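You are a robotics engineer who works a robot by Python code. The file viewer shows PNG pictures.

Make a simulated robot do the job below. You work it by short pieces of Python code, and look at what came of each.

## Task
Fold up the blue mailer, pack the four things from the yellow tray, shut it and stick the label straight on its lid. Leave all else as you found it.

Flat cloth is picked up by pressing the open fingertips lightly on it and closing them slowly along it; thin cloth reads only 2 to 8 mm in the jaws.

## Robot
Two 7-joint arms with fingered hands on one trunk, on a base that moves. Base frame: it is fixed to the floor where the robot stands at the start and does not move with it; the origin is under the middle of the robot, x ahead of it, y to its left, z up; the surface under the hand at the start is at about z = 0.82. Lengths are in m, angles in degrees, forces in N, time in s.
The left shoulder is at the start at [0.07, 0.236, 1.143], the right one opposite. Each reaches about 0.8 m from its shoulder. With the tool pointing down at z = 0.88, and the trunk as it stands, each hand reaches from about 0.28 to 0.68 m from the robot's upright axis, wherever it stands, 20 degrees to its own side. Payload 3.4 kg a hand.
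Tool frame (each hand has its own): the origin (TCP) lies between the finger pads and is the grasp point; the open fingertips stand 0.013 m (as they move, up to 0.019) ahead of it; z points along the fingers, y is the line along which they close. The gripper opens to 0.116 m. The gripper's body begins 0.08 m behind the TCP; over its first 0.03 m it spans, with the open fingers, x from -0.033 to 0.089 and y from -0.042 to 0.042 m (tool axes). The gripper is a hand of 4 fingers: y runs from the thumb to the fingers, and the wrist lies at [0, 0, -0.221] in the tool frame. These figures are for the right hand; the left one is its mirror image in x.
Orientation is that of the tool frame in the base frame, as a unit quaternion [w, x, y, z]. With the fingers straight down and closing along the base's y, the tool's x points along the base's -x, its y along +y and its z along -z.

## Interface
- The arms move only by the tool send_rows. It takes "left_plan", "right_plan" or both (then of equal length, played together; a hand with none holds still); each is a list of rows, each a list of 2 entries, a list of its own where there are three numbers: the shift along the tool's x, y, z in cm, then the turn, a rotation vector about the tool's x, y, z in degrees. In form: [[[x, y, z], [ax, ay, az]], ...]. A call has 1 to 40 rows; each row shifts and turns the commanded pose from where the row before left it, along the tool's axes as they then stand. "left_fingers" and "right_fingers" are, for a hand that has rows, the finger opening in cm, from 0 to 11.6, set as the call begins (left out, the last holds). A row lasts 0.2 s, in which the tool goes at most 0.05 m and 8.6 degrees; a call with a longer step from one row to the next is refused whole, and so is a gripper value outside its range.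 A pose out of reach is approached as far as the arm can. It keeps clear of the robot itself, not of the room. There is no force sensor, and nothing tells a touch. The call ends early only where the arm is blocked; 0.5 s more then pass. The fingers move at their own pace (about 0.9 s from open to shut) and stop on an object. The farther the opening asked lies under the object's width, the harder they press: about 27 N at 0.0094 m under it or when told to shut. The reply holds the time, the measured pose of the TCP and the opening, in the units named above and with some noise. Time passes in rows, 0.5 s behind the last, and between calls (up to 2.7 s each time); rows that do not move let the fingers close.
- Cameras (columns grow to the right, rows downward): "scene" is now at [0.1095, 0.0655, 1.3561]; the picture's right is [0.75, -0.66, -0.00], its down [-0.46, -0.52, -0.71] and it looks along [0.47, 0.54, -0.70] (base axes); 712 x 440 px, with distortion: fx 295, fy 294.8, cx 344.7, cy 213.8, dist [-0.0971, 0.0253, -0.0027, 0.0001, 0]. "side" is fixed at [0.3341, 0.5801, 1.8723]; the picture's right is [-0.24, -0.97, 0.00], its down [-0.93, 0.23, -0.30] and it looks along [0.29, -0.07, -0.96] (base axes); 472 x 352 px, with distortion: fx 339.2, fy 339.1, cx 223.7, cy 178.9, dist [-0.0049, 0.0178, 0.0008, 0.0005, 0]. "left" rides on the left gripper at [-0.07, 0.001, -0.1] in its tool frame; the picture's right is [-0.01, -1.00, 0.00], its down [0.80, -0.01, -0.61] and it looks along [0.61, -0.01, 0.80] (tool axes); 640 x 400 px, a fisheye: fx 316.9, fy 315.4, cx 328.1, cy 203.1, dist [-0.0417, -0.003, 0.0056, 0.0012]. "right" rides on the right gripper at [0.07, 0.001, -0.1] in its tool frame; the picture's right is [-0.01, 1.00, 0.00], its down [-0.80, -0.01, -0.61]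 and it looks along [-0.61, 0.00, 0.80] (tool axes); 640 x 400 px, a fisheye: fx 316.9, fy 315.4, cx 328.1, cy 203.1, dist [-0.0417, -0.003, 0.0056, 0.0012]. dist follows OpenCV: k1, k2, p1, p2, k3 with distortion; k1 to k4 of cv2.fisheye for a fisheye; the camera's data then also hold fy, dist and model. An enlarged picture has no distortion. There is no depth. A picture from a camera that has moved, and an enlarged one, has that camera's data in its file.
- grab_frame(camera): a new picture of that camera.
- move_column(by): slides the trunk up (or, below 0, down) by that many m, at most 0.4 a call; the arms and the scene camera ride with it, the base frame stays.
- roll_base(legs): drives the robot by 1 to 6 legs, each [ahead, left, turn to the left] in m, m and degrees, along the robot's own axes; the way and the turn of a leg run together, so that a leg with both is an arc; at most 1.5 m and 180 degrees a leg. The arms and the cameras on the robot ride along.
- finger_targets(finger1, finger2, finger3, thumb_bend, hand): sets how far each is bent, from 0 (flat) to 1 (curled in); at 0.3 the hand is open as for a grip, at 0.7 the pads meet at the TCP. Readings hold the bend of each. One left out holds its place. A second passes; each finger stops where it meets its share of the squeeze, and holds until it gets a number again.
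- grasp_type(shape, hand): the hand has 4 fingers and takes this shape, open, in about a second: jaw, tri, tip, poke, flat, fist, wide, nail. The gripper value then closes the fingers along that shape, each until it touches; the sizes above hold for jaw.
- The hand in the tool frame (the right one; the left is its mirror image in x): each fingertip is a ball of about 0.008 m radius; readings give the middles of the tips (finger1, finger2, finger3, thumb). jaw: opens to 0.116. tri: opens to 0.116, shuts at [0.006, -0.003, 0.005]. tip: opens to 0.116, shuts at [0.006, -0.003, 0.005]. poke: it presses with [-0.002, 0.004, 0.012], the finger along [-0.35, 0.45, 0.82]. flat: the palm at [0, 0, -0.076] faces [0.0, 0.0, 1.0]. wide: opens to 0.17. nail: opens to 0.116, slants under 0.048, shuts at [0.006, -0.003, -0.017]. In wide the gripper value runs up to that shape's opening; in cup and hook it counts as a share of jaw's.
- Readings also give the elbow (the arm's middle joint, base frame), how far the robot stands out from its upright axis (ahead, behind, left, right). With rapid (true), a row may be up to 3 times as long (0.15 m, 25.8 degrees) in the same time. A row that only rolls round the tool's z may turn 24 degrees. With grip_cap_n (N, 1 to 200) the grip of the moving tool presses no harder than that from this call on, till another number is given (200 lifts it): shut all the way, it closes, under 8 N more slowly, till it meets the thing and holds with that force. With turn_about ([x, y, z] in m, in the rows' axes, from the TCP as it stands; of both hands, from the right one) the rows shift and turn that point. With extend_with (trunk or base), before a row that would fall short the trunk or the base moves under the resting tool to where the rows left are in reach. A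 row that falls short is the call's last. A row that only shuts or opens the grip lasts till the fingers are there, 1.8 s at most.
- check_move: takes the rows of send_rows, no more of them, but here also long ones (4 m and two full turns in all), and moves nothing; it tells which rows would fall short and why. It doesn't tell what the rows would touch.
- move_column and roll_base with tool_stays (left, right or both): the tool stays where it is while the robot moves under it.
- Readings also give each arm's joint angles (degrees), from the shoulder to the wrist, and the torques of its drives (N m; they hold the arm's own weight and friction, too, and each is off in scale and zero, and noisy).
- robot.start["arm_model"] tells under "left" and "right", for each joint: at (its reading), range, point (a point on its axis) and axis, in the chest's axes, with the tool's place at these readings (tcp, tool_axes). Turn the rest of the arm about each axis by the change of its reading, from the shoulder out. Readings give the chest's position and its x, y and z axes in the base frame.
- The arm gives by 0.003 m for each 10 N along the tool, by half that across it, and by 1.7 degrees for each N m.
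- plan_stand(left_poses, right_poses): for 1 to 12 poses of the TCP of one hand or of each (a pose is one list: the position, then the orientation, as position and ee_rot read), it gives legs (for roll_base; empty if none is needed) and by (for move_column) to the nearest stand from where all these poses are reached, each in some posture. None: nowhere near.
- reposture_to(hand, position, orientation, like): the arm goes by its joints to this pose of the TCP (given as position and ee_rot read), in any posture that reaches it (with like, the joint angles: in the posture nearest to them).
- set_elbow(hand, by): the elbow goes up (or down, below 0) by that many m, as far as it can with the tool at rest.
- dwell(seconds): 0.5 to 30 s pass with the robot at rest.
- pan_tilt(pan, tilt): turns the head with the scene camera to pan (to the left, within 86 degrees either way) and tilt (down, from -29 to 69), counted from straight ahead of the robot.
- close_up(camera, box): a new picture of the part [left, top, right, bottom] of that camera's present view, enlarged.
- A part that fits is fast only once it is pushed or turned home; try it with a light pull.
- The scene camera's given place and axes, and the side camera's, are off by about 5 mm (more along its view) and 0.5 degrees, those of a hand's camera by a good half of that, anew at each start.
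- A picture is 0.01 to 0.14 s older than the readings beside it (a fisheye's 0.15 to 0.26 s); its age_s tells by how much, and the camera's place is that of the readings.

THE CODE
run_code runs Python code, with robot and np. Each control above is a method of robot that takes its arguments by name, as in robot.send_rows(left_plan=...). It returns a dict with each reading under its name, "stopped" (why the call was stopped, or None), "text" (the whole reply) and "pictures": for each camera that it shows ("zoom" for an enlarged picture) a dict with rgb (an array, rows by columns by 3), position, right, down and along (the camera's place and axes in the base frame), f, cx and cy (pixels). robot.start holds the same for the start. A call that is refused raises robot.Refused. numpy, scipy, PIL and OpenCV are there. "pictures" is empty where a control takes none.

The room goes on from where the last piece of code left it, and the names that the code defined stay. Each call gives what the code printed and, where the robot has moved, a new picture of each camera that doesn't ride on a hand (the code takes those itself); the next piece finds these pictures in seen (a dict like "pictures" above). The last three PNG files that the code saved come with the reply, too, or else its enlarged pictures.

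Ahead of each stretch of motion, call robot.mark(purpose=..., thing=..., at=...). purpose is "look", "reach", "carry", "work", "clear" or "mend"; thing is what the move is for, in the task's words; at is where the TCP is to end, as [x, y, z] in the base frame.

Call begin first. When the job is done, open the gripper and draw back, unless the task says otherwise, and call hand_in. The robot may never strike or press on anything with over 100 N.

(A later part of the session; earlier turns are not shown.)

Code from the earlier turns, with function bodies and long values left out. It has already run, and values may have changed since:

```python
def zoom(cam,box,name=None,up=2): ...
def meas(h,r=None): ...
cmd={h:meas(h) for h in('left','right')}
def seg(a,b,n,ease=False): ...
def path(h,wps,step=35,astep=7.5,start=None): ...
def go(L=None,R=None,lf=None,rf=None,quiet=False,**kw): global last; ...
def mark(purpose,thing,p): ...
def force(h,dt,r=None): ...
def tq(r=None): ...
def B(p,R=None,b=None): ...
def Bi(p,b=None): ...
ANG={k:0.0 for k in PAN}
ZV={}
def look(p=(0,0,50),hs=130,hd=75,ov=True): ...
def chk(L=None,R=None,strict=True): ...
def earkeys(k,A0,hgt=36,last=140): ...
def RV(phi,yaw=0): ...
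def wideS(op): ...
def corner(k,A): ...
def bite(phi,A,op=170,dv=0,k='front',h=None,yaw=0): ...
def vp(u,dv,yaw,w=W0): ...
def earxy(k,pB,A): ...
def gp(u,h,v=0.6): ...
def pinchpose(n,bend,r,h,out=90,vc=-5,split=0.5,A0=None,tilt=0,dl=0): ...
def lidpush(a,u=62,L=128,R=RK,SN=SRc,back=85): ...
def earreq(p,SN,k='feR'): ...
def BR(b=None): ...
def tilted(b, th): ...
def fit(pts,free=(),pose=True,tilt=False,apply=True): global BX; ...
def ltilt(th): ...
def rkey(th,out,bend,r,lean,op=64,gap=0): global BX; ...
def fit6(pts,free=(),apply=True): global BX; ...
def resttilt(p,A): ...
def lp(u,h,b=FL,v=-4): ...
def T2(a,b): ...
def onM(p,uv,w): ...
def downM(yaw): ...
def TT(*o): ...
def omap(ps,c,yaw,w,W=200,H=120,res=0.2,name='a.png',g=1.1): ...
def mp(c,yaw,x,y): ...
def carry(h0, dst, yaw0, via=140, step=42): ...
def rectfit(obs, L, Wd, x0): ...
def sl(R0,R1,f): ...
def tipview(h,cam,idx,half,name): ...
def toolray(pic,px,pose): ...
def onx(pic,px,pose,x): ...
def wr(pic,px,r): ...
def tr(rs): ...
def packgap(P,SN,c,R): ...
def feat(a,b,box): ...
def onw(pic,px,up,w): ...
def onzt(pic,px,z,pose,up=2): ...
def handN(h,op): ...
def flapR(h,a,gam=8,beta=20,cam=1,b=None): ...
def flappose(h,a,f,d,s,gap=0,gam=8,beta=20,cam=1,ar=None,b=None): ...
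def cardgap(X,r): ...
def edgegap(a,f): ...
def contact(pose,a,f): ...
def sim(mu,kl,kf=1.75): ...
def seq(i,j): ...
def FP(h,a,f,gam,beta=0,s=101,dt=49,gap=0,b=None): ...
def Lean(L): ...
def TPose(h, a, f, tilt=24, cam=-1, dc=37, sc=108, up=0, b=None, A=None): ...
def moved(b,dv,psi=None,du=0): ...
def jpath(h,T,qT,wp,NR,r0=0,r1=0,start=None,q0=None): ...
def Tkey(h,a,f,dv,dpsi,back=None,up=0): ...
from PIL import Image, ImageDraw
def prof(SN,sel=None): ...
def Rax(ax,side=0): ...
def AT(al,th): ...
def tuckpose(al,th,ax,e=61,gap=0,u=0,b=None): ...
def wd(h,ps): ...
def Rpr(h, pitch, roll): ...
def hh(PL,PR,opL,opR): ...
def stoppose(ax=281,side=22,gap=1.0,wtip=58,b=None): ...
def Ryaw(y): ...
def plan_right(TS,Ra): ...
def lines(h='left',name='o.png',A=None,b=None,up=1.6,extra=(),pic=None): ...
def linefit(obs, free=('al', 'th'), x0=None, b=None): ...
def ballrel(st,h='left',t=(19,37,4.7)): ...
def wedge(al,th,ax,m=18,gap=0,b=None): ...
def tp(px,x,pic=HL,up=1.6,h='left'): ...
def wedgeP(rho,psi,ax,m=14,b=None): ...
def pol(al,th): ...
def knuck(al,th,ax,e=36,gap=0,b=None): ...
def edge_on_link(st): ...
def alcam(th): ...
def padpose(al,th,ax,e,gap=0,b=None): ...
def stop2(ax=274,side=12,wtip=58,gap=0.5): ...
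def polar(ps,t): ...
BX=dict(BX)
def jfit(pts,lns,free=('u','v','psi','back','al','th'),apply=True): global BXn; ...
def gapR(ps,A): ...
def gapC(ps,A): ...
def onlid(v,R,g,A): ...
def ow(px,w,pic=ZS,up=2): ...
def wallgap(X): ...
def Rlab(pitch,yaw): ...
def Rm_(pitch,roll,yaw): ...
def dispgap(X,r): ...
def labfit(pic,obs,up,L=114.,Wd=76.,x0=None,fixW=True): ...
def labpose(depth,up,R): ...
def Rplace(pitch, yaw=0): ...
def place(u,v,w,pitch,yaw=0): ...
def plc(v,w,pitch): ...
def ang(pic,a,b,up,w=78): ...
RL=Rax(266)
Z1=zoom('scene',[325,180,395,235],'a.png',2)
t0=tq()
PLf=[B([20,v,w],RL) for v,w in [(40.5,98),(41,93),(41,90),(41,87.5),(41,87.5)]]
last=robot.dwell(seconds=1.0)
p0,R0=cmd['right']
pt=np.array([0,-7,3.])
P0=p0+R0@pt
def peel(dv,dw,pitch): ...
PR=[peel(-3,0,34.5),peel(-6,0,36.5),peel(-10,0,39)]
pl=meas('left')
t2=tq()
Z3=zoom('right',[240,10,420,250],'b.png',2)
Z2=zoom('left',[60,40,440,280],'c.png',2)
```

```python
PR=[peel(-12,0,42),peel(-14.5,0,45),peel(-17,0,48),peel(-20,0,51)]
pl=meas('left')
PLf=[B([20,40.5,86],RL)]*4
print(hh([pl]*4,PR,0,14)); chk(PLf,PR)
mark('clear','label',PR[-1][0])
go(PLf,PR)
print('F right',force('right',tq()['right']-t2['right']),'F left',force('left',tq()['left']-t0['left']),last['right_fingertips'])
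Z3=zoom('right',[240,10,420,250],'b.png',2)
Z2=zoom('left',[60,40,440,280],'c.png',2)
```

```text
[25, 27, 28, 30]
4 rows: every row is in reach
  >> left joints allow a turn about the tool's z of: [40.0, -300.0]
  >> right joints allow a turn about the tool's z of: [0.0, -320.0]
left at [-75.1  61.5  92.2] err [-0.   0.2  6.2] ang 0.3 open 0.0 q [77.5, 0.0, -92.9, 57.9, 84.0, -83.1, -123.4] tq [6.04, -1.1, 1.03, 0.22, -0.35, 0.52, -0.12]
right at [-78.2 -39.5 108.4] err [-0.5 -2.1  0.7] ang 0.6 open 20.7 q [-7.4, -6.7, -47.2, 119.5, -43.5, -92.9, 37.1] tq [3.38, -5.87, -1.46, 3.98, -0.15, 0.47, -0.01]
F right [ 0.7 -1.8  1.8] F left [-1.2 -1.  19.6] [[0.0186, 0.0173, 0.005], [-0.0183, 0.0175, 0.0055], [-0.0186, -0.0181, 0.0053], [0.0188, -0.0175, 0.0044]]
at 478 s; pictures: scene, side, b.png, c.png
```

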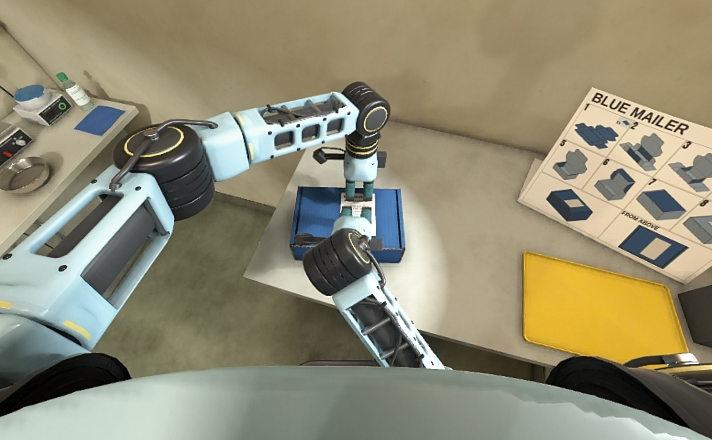

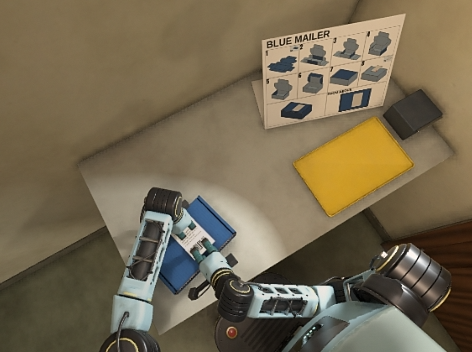

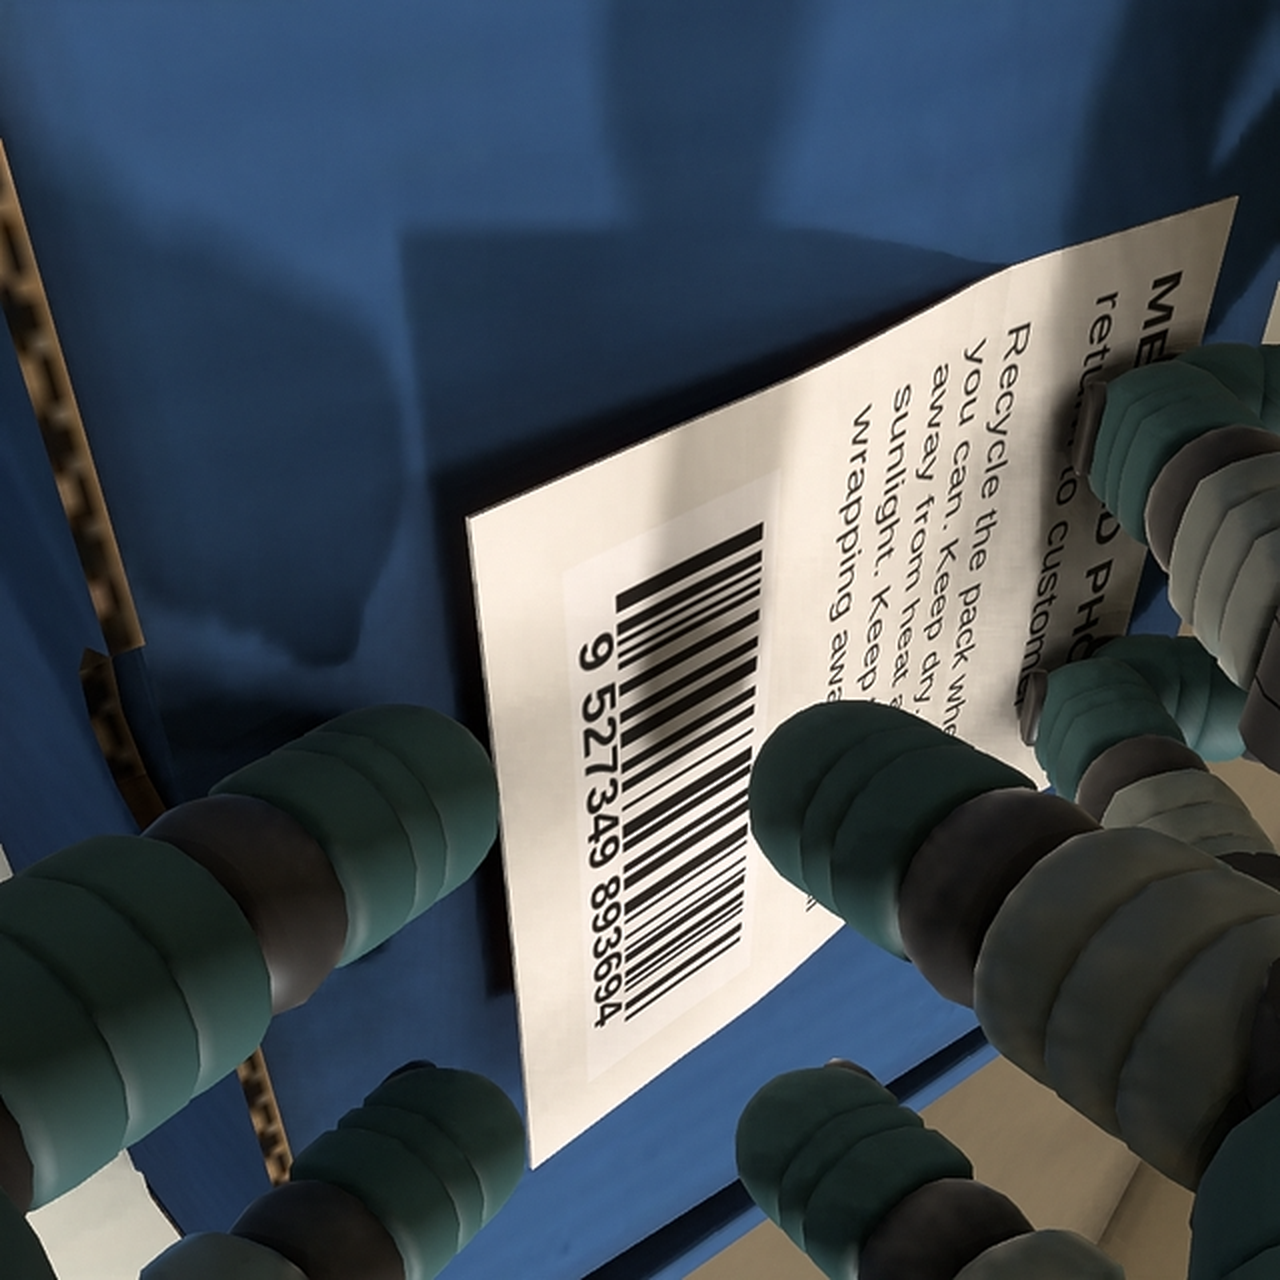

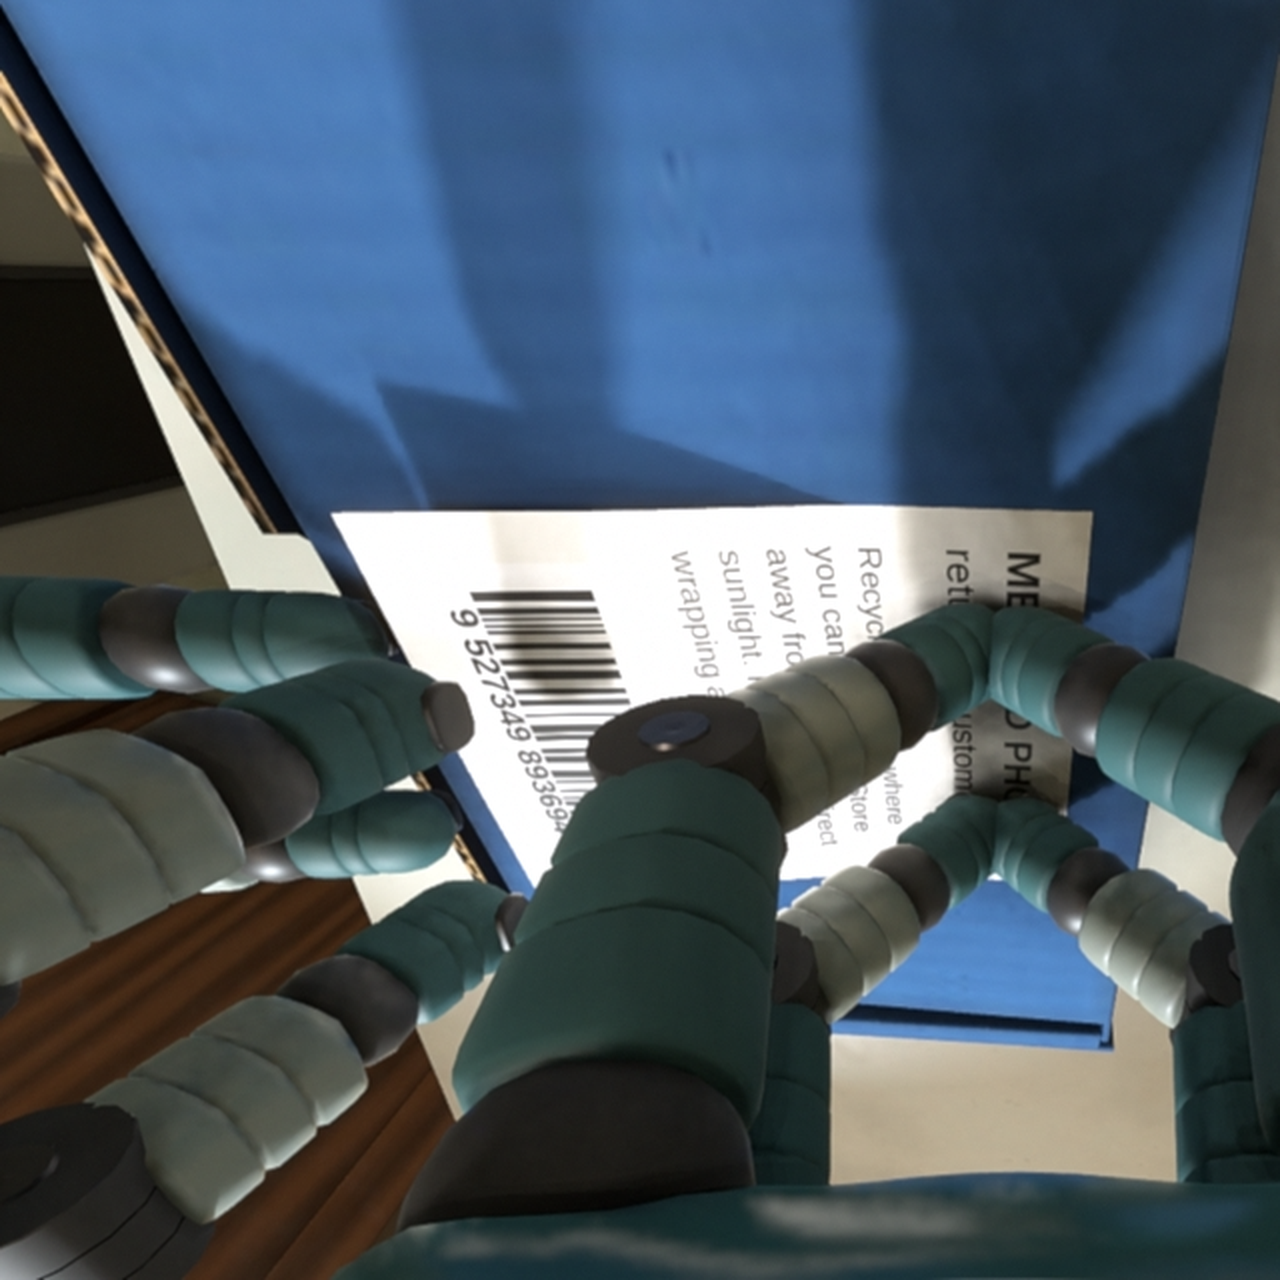

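```python
look([0,0,60],hs=95,hd=60,ov=True)
print(BX,ANG)
```

```text
{'psi': np.float64(-2.1663308246180755), 'th': 0, 'c': array([-96.5733,  21.5505,   0.    ])} {'base': 0.0, 'front': np.float64(89.48257460596287), 'back': np.float64(91.60873274792529), 'lid': np.float64(88.168523644144), 'tuck': 90, 'feR': 90, 'beR': 90, 'flR': 88.5, 'outR': 90, 'spR': 90, 'inR': 90, 'feL': 90, 'beL': 90, 'flL': 88.5, 'outL': 90, 'spL': 90, 'inL': 90}
at 478 s; pictures: a.png, b.png
```

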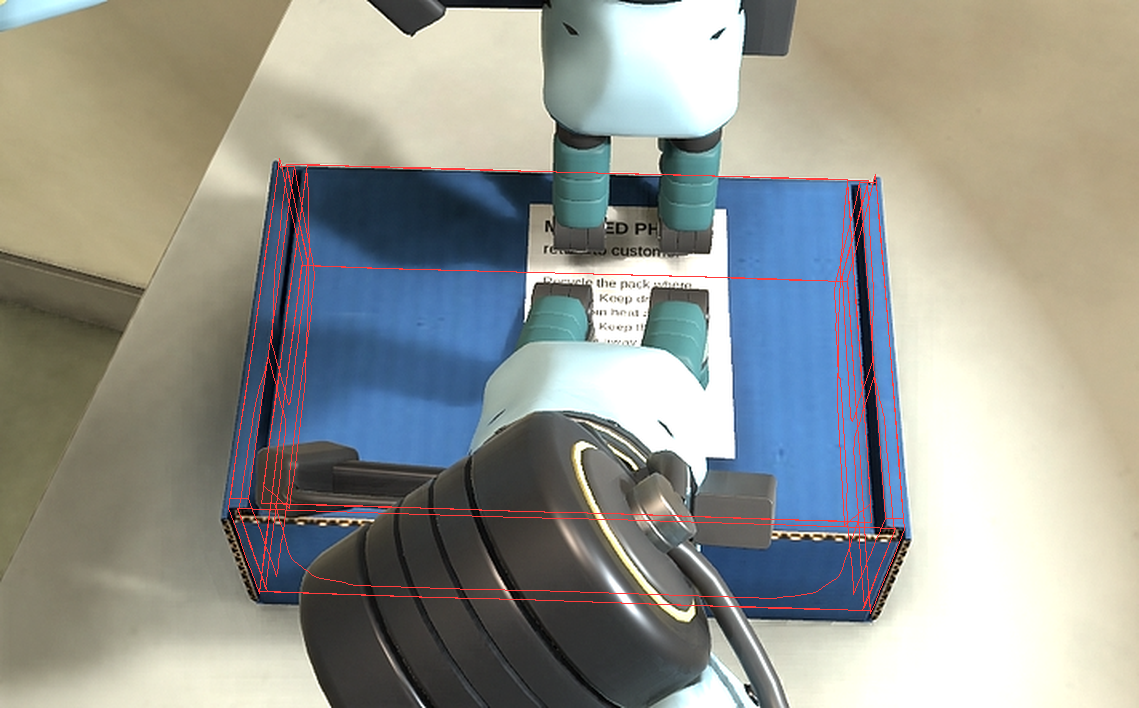

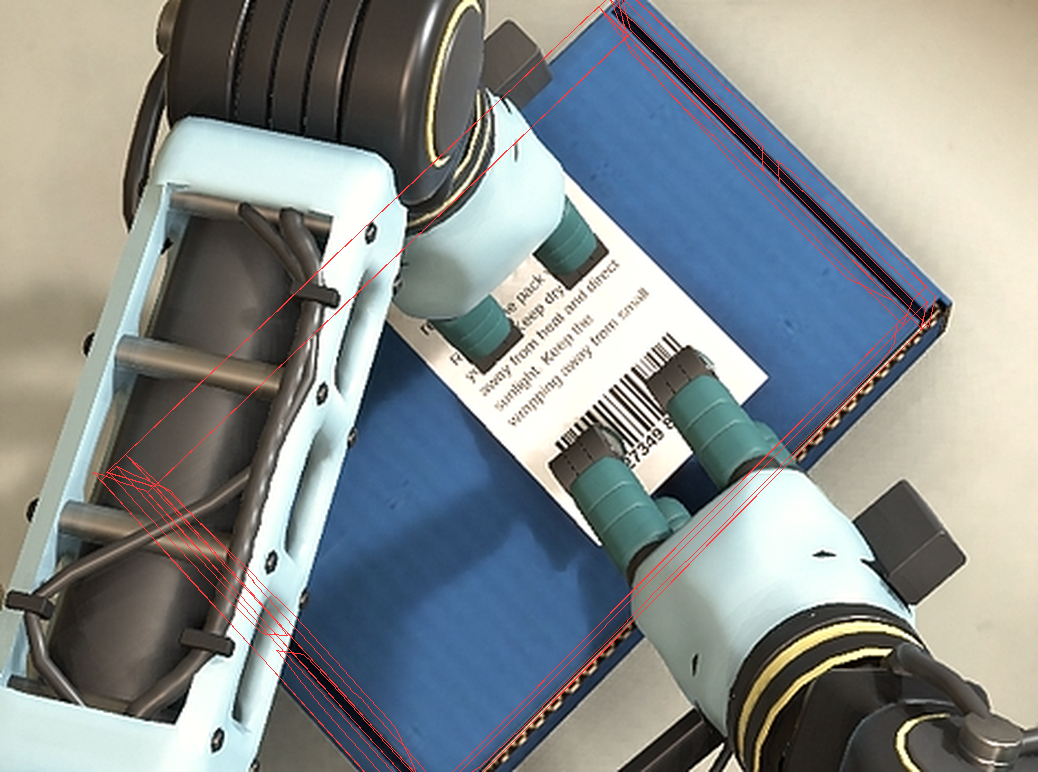

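```python
BX['c']=BX['c']+BR()@np.array([0,-3.3,0])
pr,Rr_=cmd['right']
REST=(np.array([150,15,175.]),Ryaw(-4)@plc(0,0,52)[1])
PR=path('right',[(pr+np.array([0,-5,9]),Rr_,12),(pr+np.array([14,-9,28]),Rr_,25),(pr+np.array([52,-6,48]),Rr_,45),(np.array([65,-15,170.]),sl(Rr_,REST[1],0.5),48),(REST[0],REST[1],46)])
def wz(v): return 88.0-(44-v)*np.tan(np.radians(1.2))
def wp_(u,v,ax=267): return B([u,v,wz(v)],Rax(ax))
PLf=[cmd['left']]*2+[wp_(19,43,266)]+[wp_(16,38,266.3),wp_(12,30,266.7),wp_(9.5,20,267.2),wp_(8.5,10,267.6)]
n=max(len(PR),len(PLf)); PR=(PR+[PR[-1]]*9)[:n]; PLf=(PLf+[PLf[-1]]*9)[:n]
print([round(wd('right',x)) for x in PR]); print(hh(PLf,PR,0,60))
S=handN('right',60)[0]
for p,R in PR:
    X=np.array([Bi(x) for x in p+S[:,:3]@R.T]); q=np.maximum(np.abs(X-np.array([0,0,39]))-np.array([125,78,39]),0)
    print(round((np.linalg.norm(q,axis=1)-S[:,3]).min(),1),end=' ')
chk(PLf,PR,strict=False)
full=[wp_(8.5,v,ax) for v,ax in((0,268),(-20,269),(-42,270))]+[wp_(27.5,-42,270),wp_(27.5,0,268),wp_(27.5,43,266)]
chk(L=PLf+full,strict=False)
```

```text
[338, 318, 287, 274, 265, 259, 260, 267]
[14, 26, 23, 36, 49, 63, 71, 91]
2.7 16.5 34.9 39.6 44.4 52.1 77.9 113.3 8 rows: every row is in reach
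14 rows: every row is in reach
at 478 s; pictures: scene, side
```

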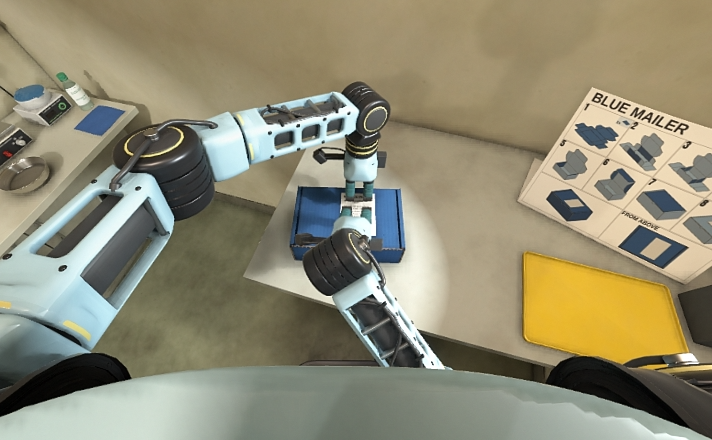

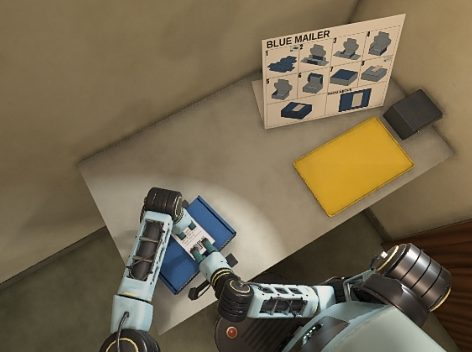

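```python
mark('work','label',PLf[-1][0])
go(PLf,PR,rf=40,grip_cap_n=200)
print('F left',force('left',tq()['left']-t0['left']),np.round(Bi(meas('left')[0]),1))
look([0,0,60],hs=95,hd=60,ov=True)
Z2=zoom('left',[100,20,480,300],'c.png',1)
```

```text
>> left joints allow a turn about the tool's z of: [50.0, -290.0]
  >> right joints allow a turn about the tool's z of: [30.0, -250.0]
left at [-86.4  29.9  92.4] err [1.4 2.  5.1] ang 0.4 open 0.0 q [78.8, 8.0, -95.6, 75.3, 82.8, -81.1, -113.7] tq [6.59, -2.21, 2.47, 1.73, 0.79, -0.08, -0.11]
right at [149.8  13.7 177. ] err [-0.2 -1.3  2. ] ang 0.5 open 40.0 q [-1.8, 2.3, -6.2, 137.8, -14.3, -99.5, 9.0] tq [4.09, -1.25, -0.6, 3.59, -0.02, 0.63, 0.04]
F left [-1.   4.2 12.7] [ 9.8 12.1 92.4]
at 481 s; pictures: scene, side, a.png, b.png, c.png
```

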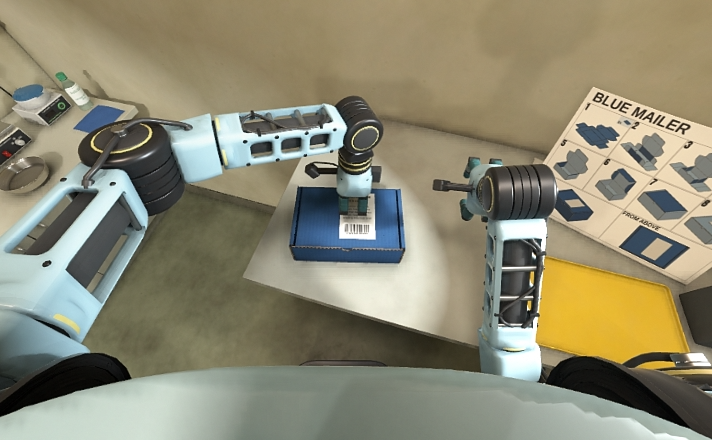

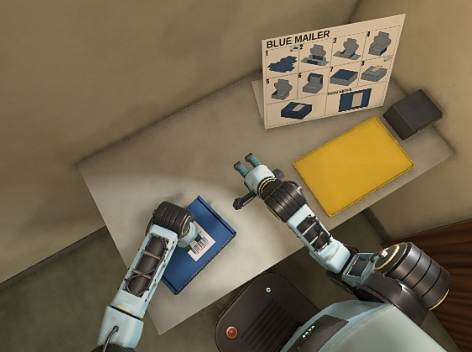

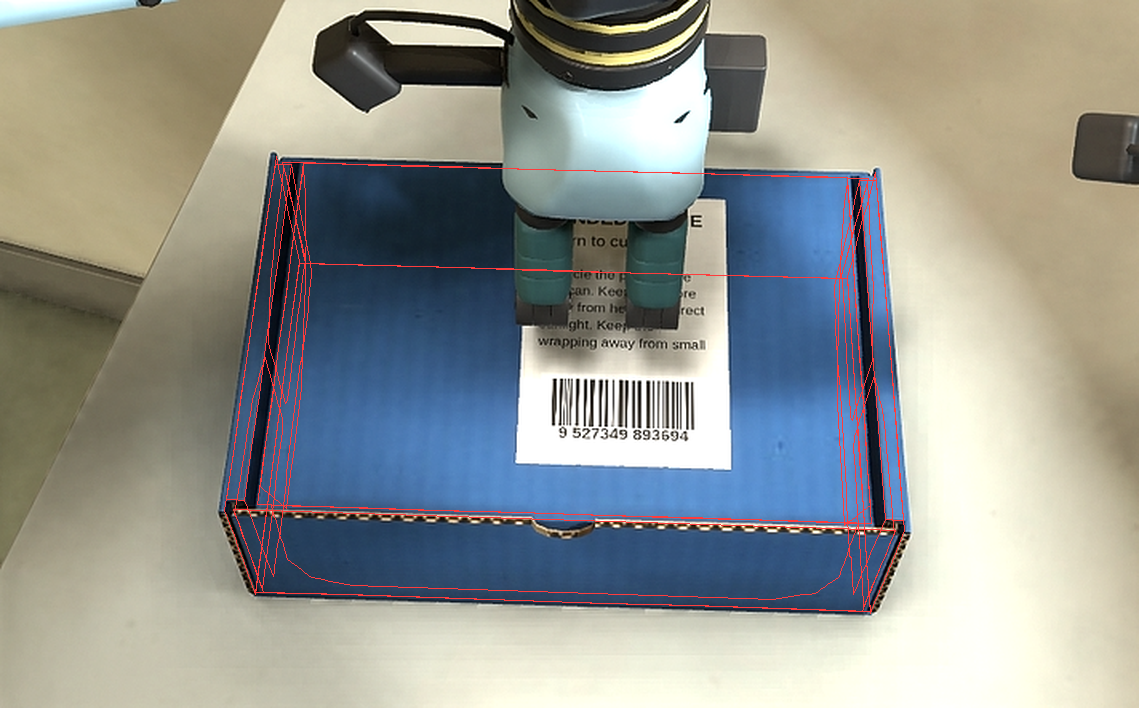

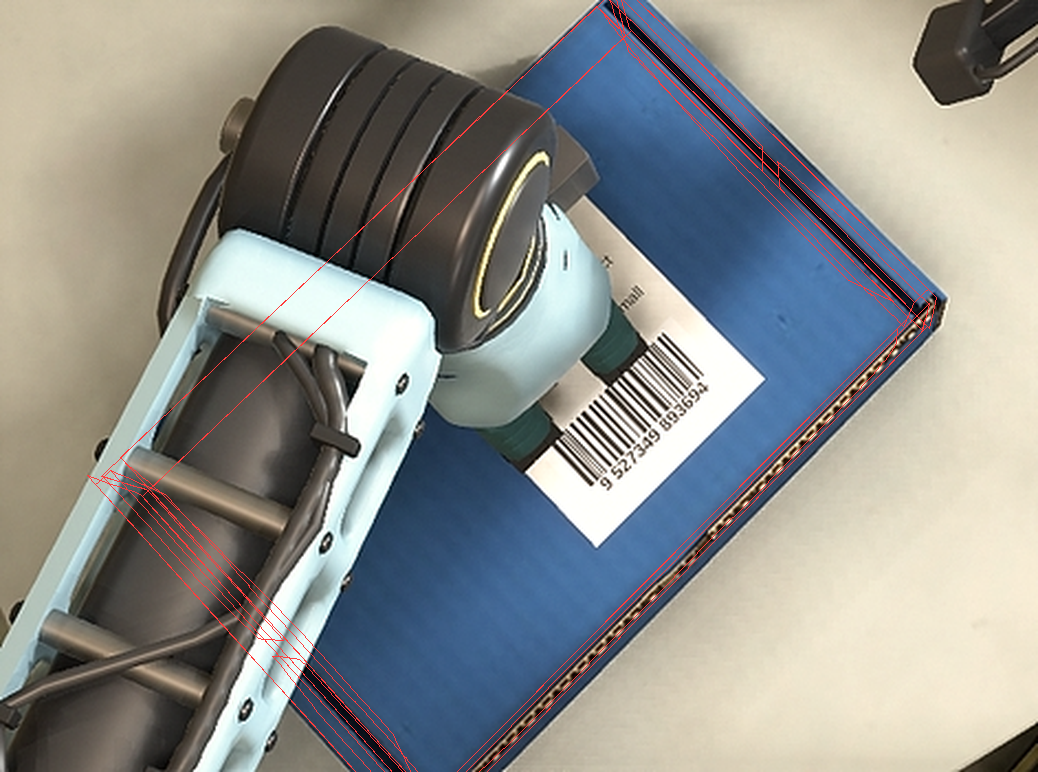

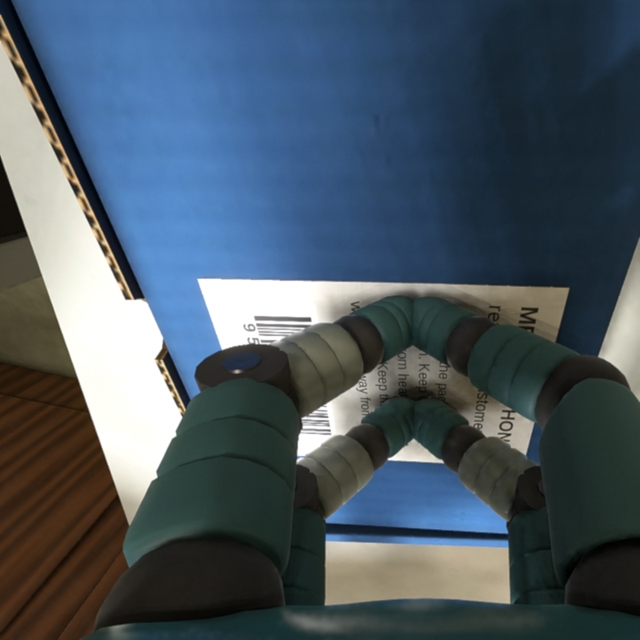

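```python
def wz(v): return 88.0-(44-v)*np.tan(np.radians(0.5))
pts=[(8,0,268),(8,-11,268.5),(8,-22,269),(8,-32,269.5),(9,-40,270),(14,-42,270),(21,-42,270),(26.5,-40,270),(28,-32,269.6),(28,-21,269.2),(28,-10,268.8),(28,1,268.4),(28,12,268),(28,23,267.6),(28,33,267.2),(28,41,267),(28,46,267)]
PLf=[wp_(*x) for x in pts]+[B([28,47,93],Rax(267)),B([27,46,108],Rax(267))]
chk(L=PLf)
mark('work','label',PLf[-3][0])
go(L=PLf)
look([0,0,60],hs=95,hd=60,ov=False)
Z2=zoom('left',[40,20,420,300],'c.png',2)
```

```text
19 rows: every row is in reach
  >> left joints allow a turn about the tool's z of: [50.0, -290.0]
left at [-68.4  62.9 107.2] err [-0.4 -0.3 -0.8] ang 0.2 open 0.0 q [80.5, 0.0, -93.9, 60.1, 86.0, -83.4, -121.3] tq [14.16, -1.99, 5.85, 0.65, -0.05, -0.06, -0.1]
right at [148.   13.9 177.9] err [-2.  -1.1  2.9] ang 0.5 open 40.0 q [-1.3, 2.2, -6.4, 138.2, -14.5, -100.3, 8.9] tq [5.07, -1.37, -0.49, 2.97, 0.03, 0.61, 0.04]
at 485 s; pictures: scene, side, a.png, b.png, c.png
```

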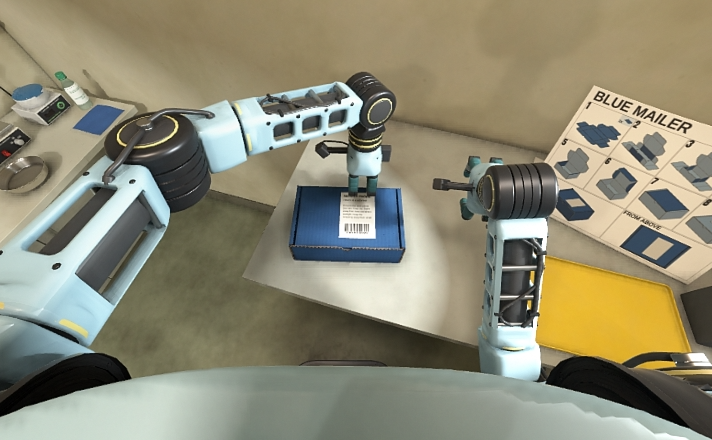

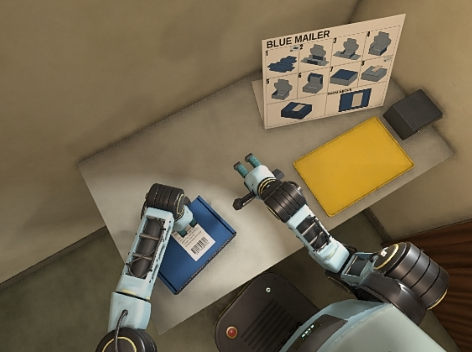

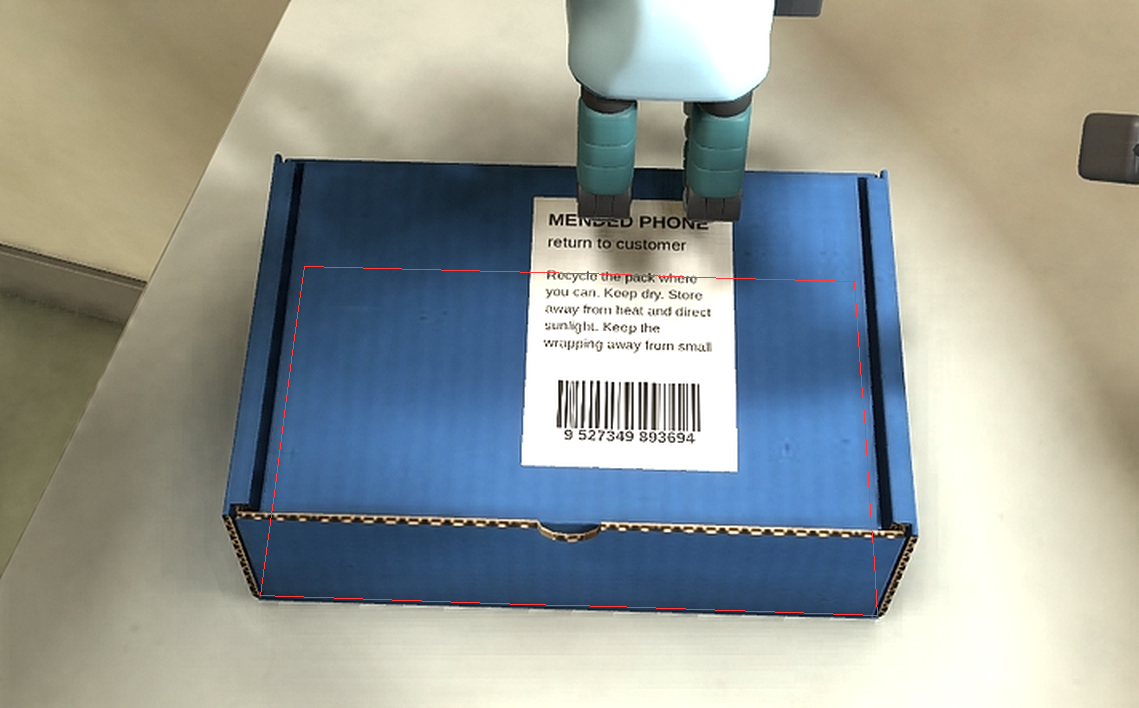

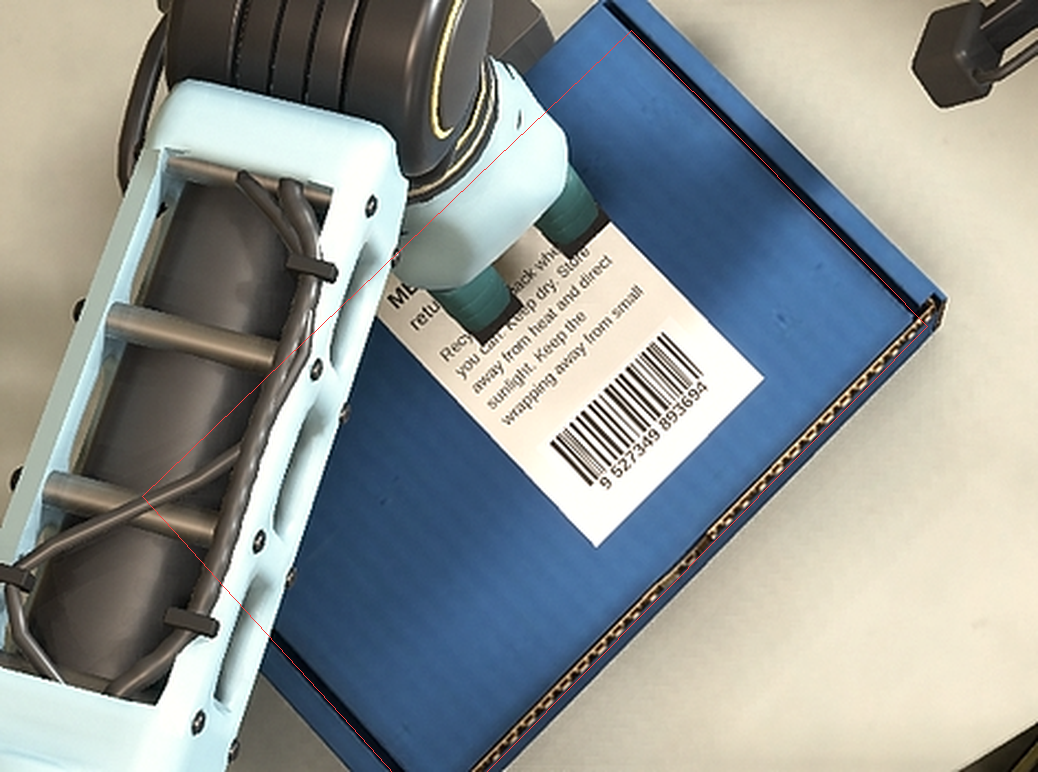

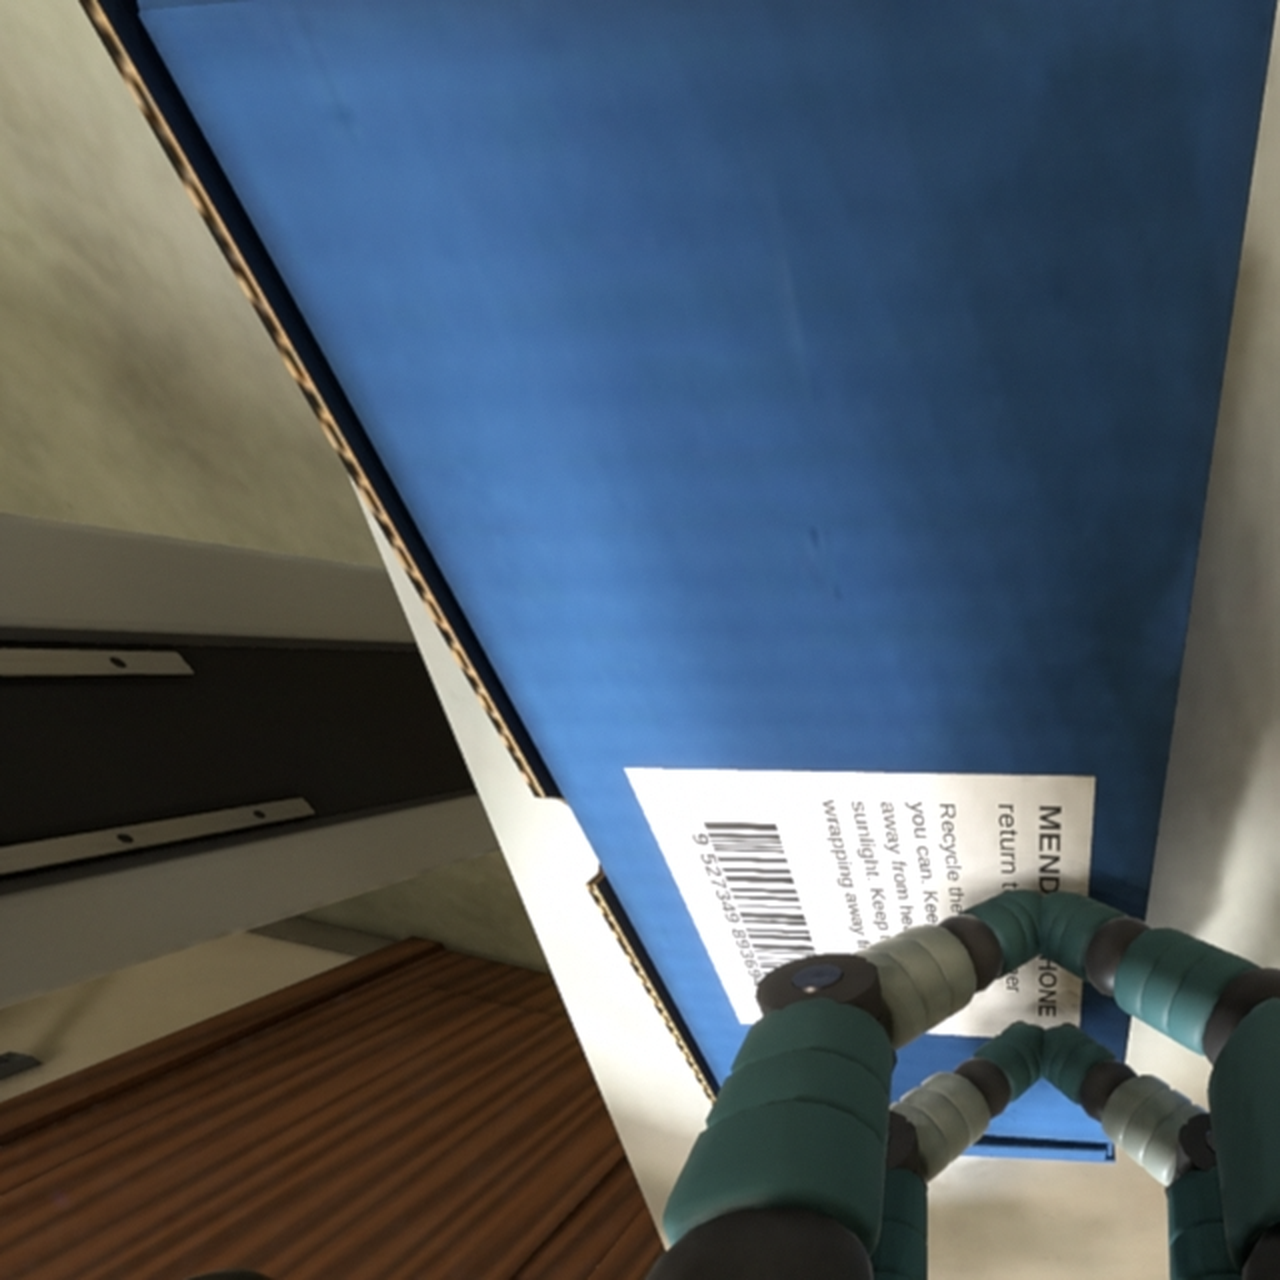

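```python
pl,Rl_=cmd['left']; pr,Rr_=cmd['right']
END=(np.array([-300,-10,205.]),Ryaw(-12)@B([0,0,0],Rax(276))[1])
PLf=path('left',[(pl+np.array([-8,-4,24]),Rl_,30),(pl+np.array([-42,-16,55]),Rl_,48),(np.array([-200,18,192.]),sl(Rl_,END[1],0.5),48),(END[0]+np.array([22,6,-2]),sl(Rl_,END[1],0.9),46),(END[0],END[1],30)])
n=len(PLf)
PR=seg(cmd['right'],(pr+np.array([25,10,20]),Rr_),n)
print(n,[round(wd('left',x)) for x in PLf],[round(wd('right',x)) for x in PR])
S=handN('right',90)[0]; X=PR[-1][0]+S[:,:3]@PR[-1][1].T; print('card',round(min(cardgap(x,0) for x in X)))
chk(PLf,PR)
mark('clear','blue mailer',END[0])
go(PLf,PR,lf=90,rf=90)
look([0,0,60],hs=80,hd=55,ov=False)
Zc=zoom('side',[250,5,415,135],'c.png',2)
```

```text
8 [521, 490, 462, 434, 408, 378, 351, 338] [268, 268, 268, 269, 269, 270, 271, 271]
card 232
8 rows: every row is in reach
  >> left joints allow a turn about the tool's z of: [40.0, -300.0]
  >> right joints allow a turn about the tool's z of: [30.0, -240.0]
left at [-299.8   -9.7  206.2] err [0.2 0.3 1.2] ang 0.3 open 89.6 q [87.7, 58.2, -87.8, 121.3, 84.2, -87.0, -130.4] tq [9.65, -0.72, 6.66, 0.29, -0.23, 0.08, -0.05]
right at [173.   24.4 196.4] err [-2.  -0.6  1.4] ang 0.5 open 89.9 q [2.5, 3.3, -0.7, 137.1, -9.9, -102.3, 5.3] tq [4.82, 0.12, -0.24, 3.27, 0.13, 0.53, -0.01]
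at 488 s; pictures: scene, side, a.png, b.png, c.png
```

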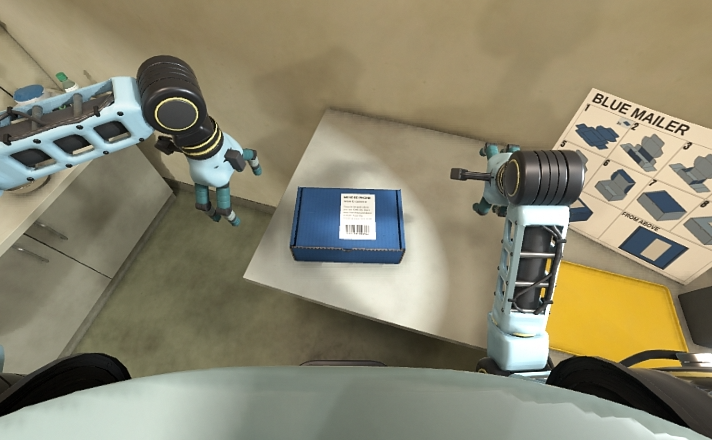

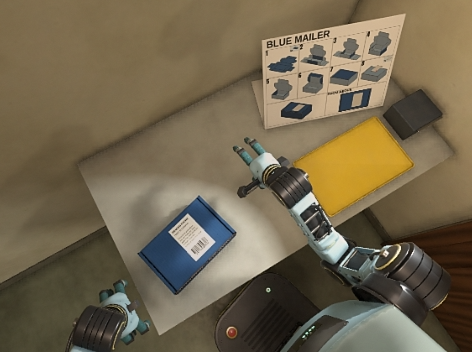

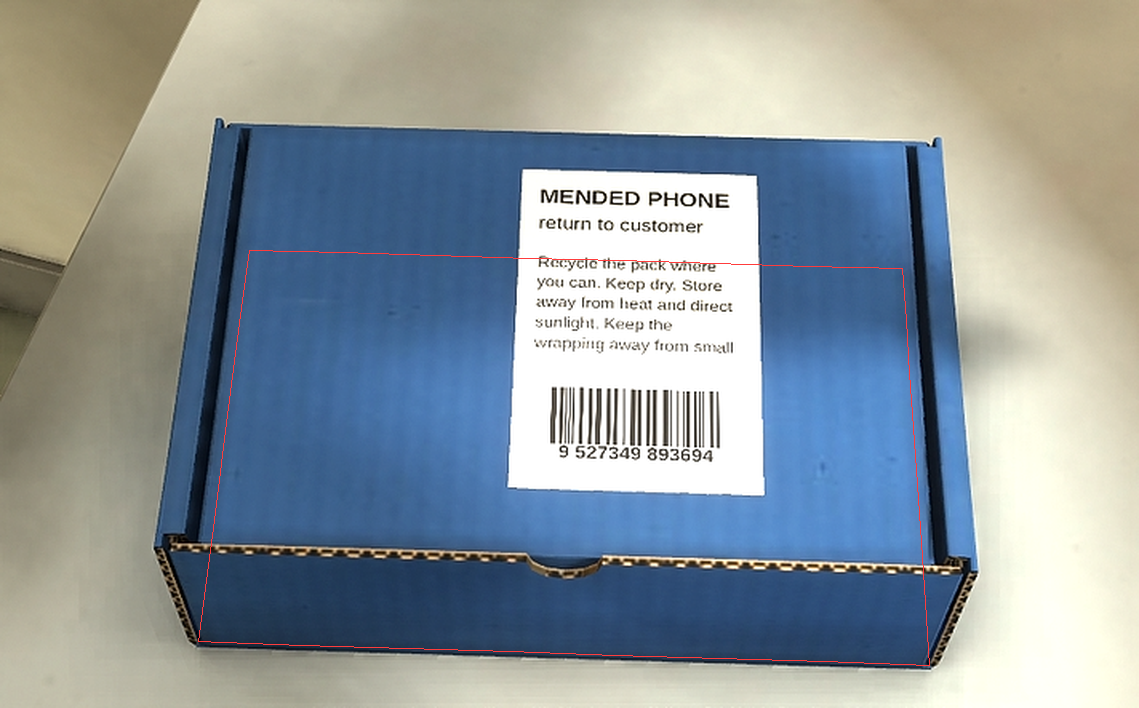

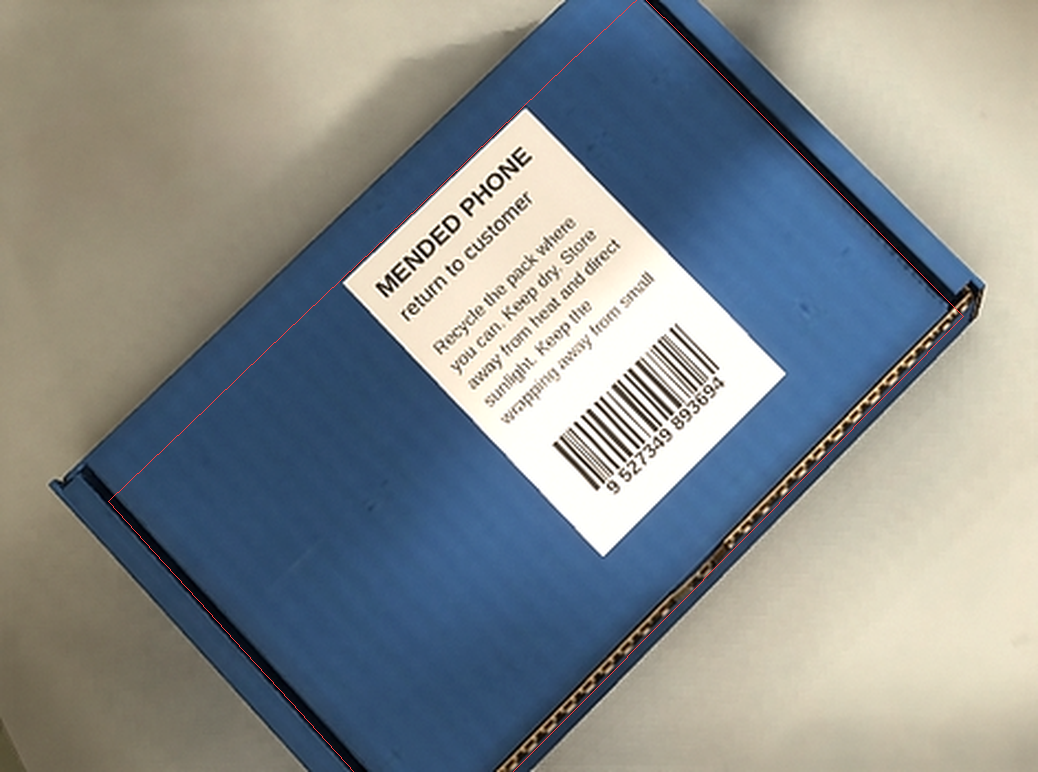

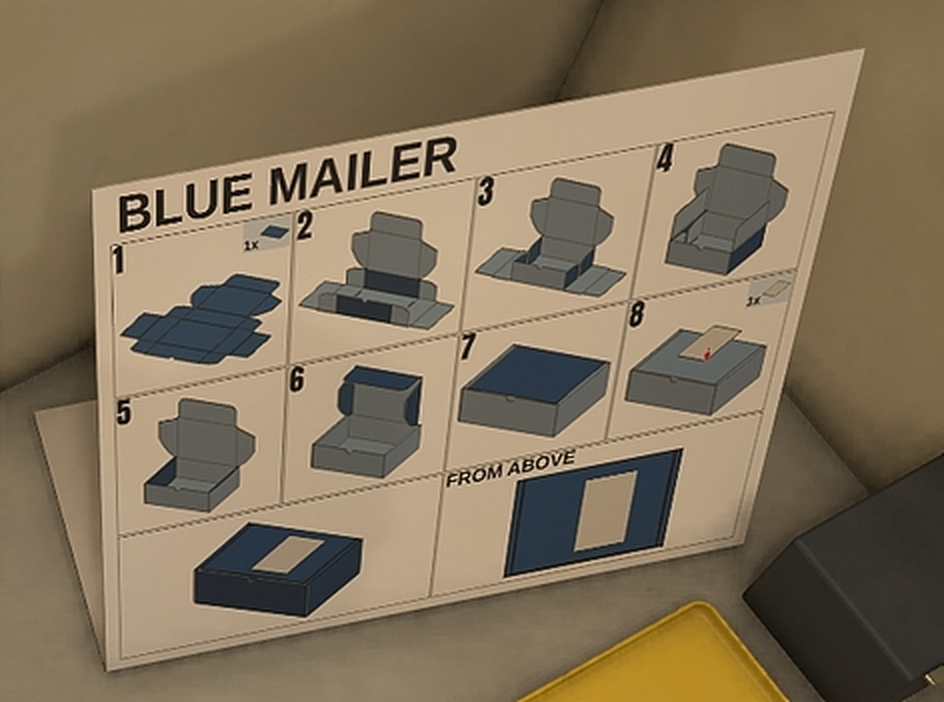

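```python
sc,sd=ZV['scene'],ZV['side']
print('scene: far',ang(sc,(523,169),(757,176),1.6),'near',ang(sc,(508,487),(765,495),1.6),'left',ang(sc,(508,487),(523,169),1.6),'right',ang(sc,(765,495),(757,176),1.6))
print('  lid back',ang(sc,(251,125),(905,142),1.6),'lid right',ang(sc,(934,565),(905,146),1.6),'lid left',ang(sc,(198,543),(251,128),1.6))
print('side: far',ang(sd,(343,282),(526,108),2.2),'near',ang(sd,(603,556),(786,374),2.2),'lid back',ang(sd,(88,463),(566,1),2.2))
for nm,a,b in (('FL',(523,169),(343,282)),('FR',(757,176),(526,108)),('NL',(508,487),(603,556)),('NR',(765,495),(786,374))):
    X,e=TT((sc,a,1.6),(sd,b,2.2)); print(nm,np.round(Bi(X),1),e)
last=robot.dwell(seconds=4)
now=robot.grab_frame(camera='side')['pictures']['side']['rgb']; st=robot.start['pictures']['side']['rgb']
im=Image.fromarray(np.hstack([st,now])); im.resize((im.width*2,im.height*2),Image.LANCZOS).save('c.png')
Za=zoom('scene',[280,170,420,275],'a.png',2)
HR=robot.grab_frame(camera='right')['pictures']['right']; HL=robot.grab_frame(camera='left')['pictures']['left']
Image.fromarray(np.vstack([HL['rgb'],HR['rgb']])).save('b.png')
```

```text
scene: far (array([-17.6,  60.4]), array([58.5, 60.3]), np.float64(-0.14)) near (array([-17.5, -55.5]), array([ 58.6, -55.6]), np.float64(-0.04)) left (array([-17.5, -55.5]), array([-17.6,  60.4]), np.float64(90.06)) right (array([ 58.6, -55.6]), array([58.5, 60.3]), np.float64(90.03))
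  lid back (array([-108.2,   75.2]), array([107.5,  75.7]), np.float64(0.12)) lid right (array([107.1, -76.6]), array([107.4,  74. ]), np.float64(89.91)) lid left (array([-107.2,  -76.8]), array([-108.,   74.]), np.float64(90.33))
side: far (array([-16.6,  58.5]), array([59.2, 58.3]), np.float64(-0.09)) near (array([-16.6, -55.7]), array([ 59., -56.]), np.float64(-0.18)) lid back (array([-106.6,   72.2]), array([91.1, 74.2]), np.float64(0.59))
FL [-17.1  57.5  82.1] [0.5 0.5]
FR [58.6 57.5 81.8] [0.4 0.4]
NL [-17.  -55.8  78.7] [0.5 0.5]
NR [ 58.8 -56.1  78.9] [0.2 0.2]
at 492 s; pictures: scene, side, c.png, a.png, b.png
```

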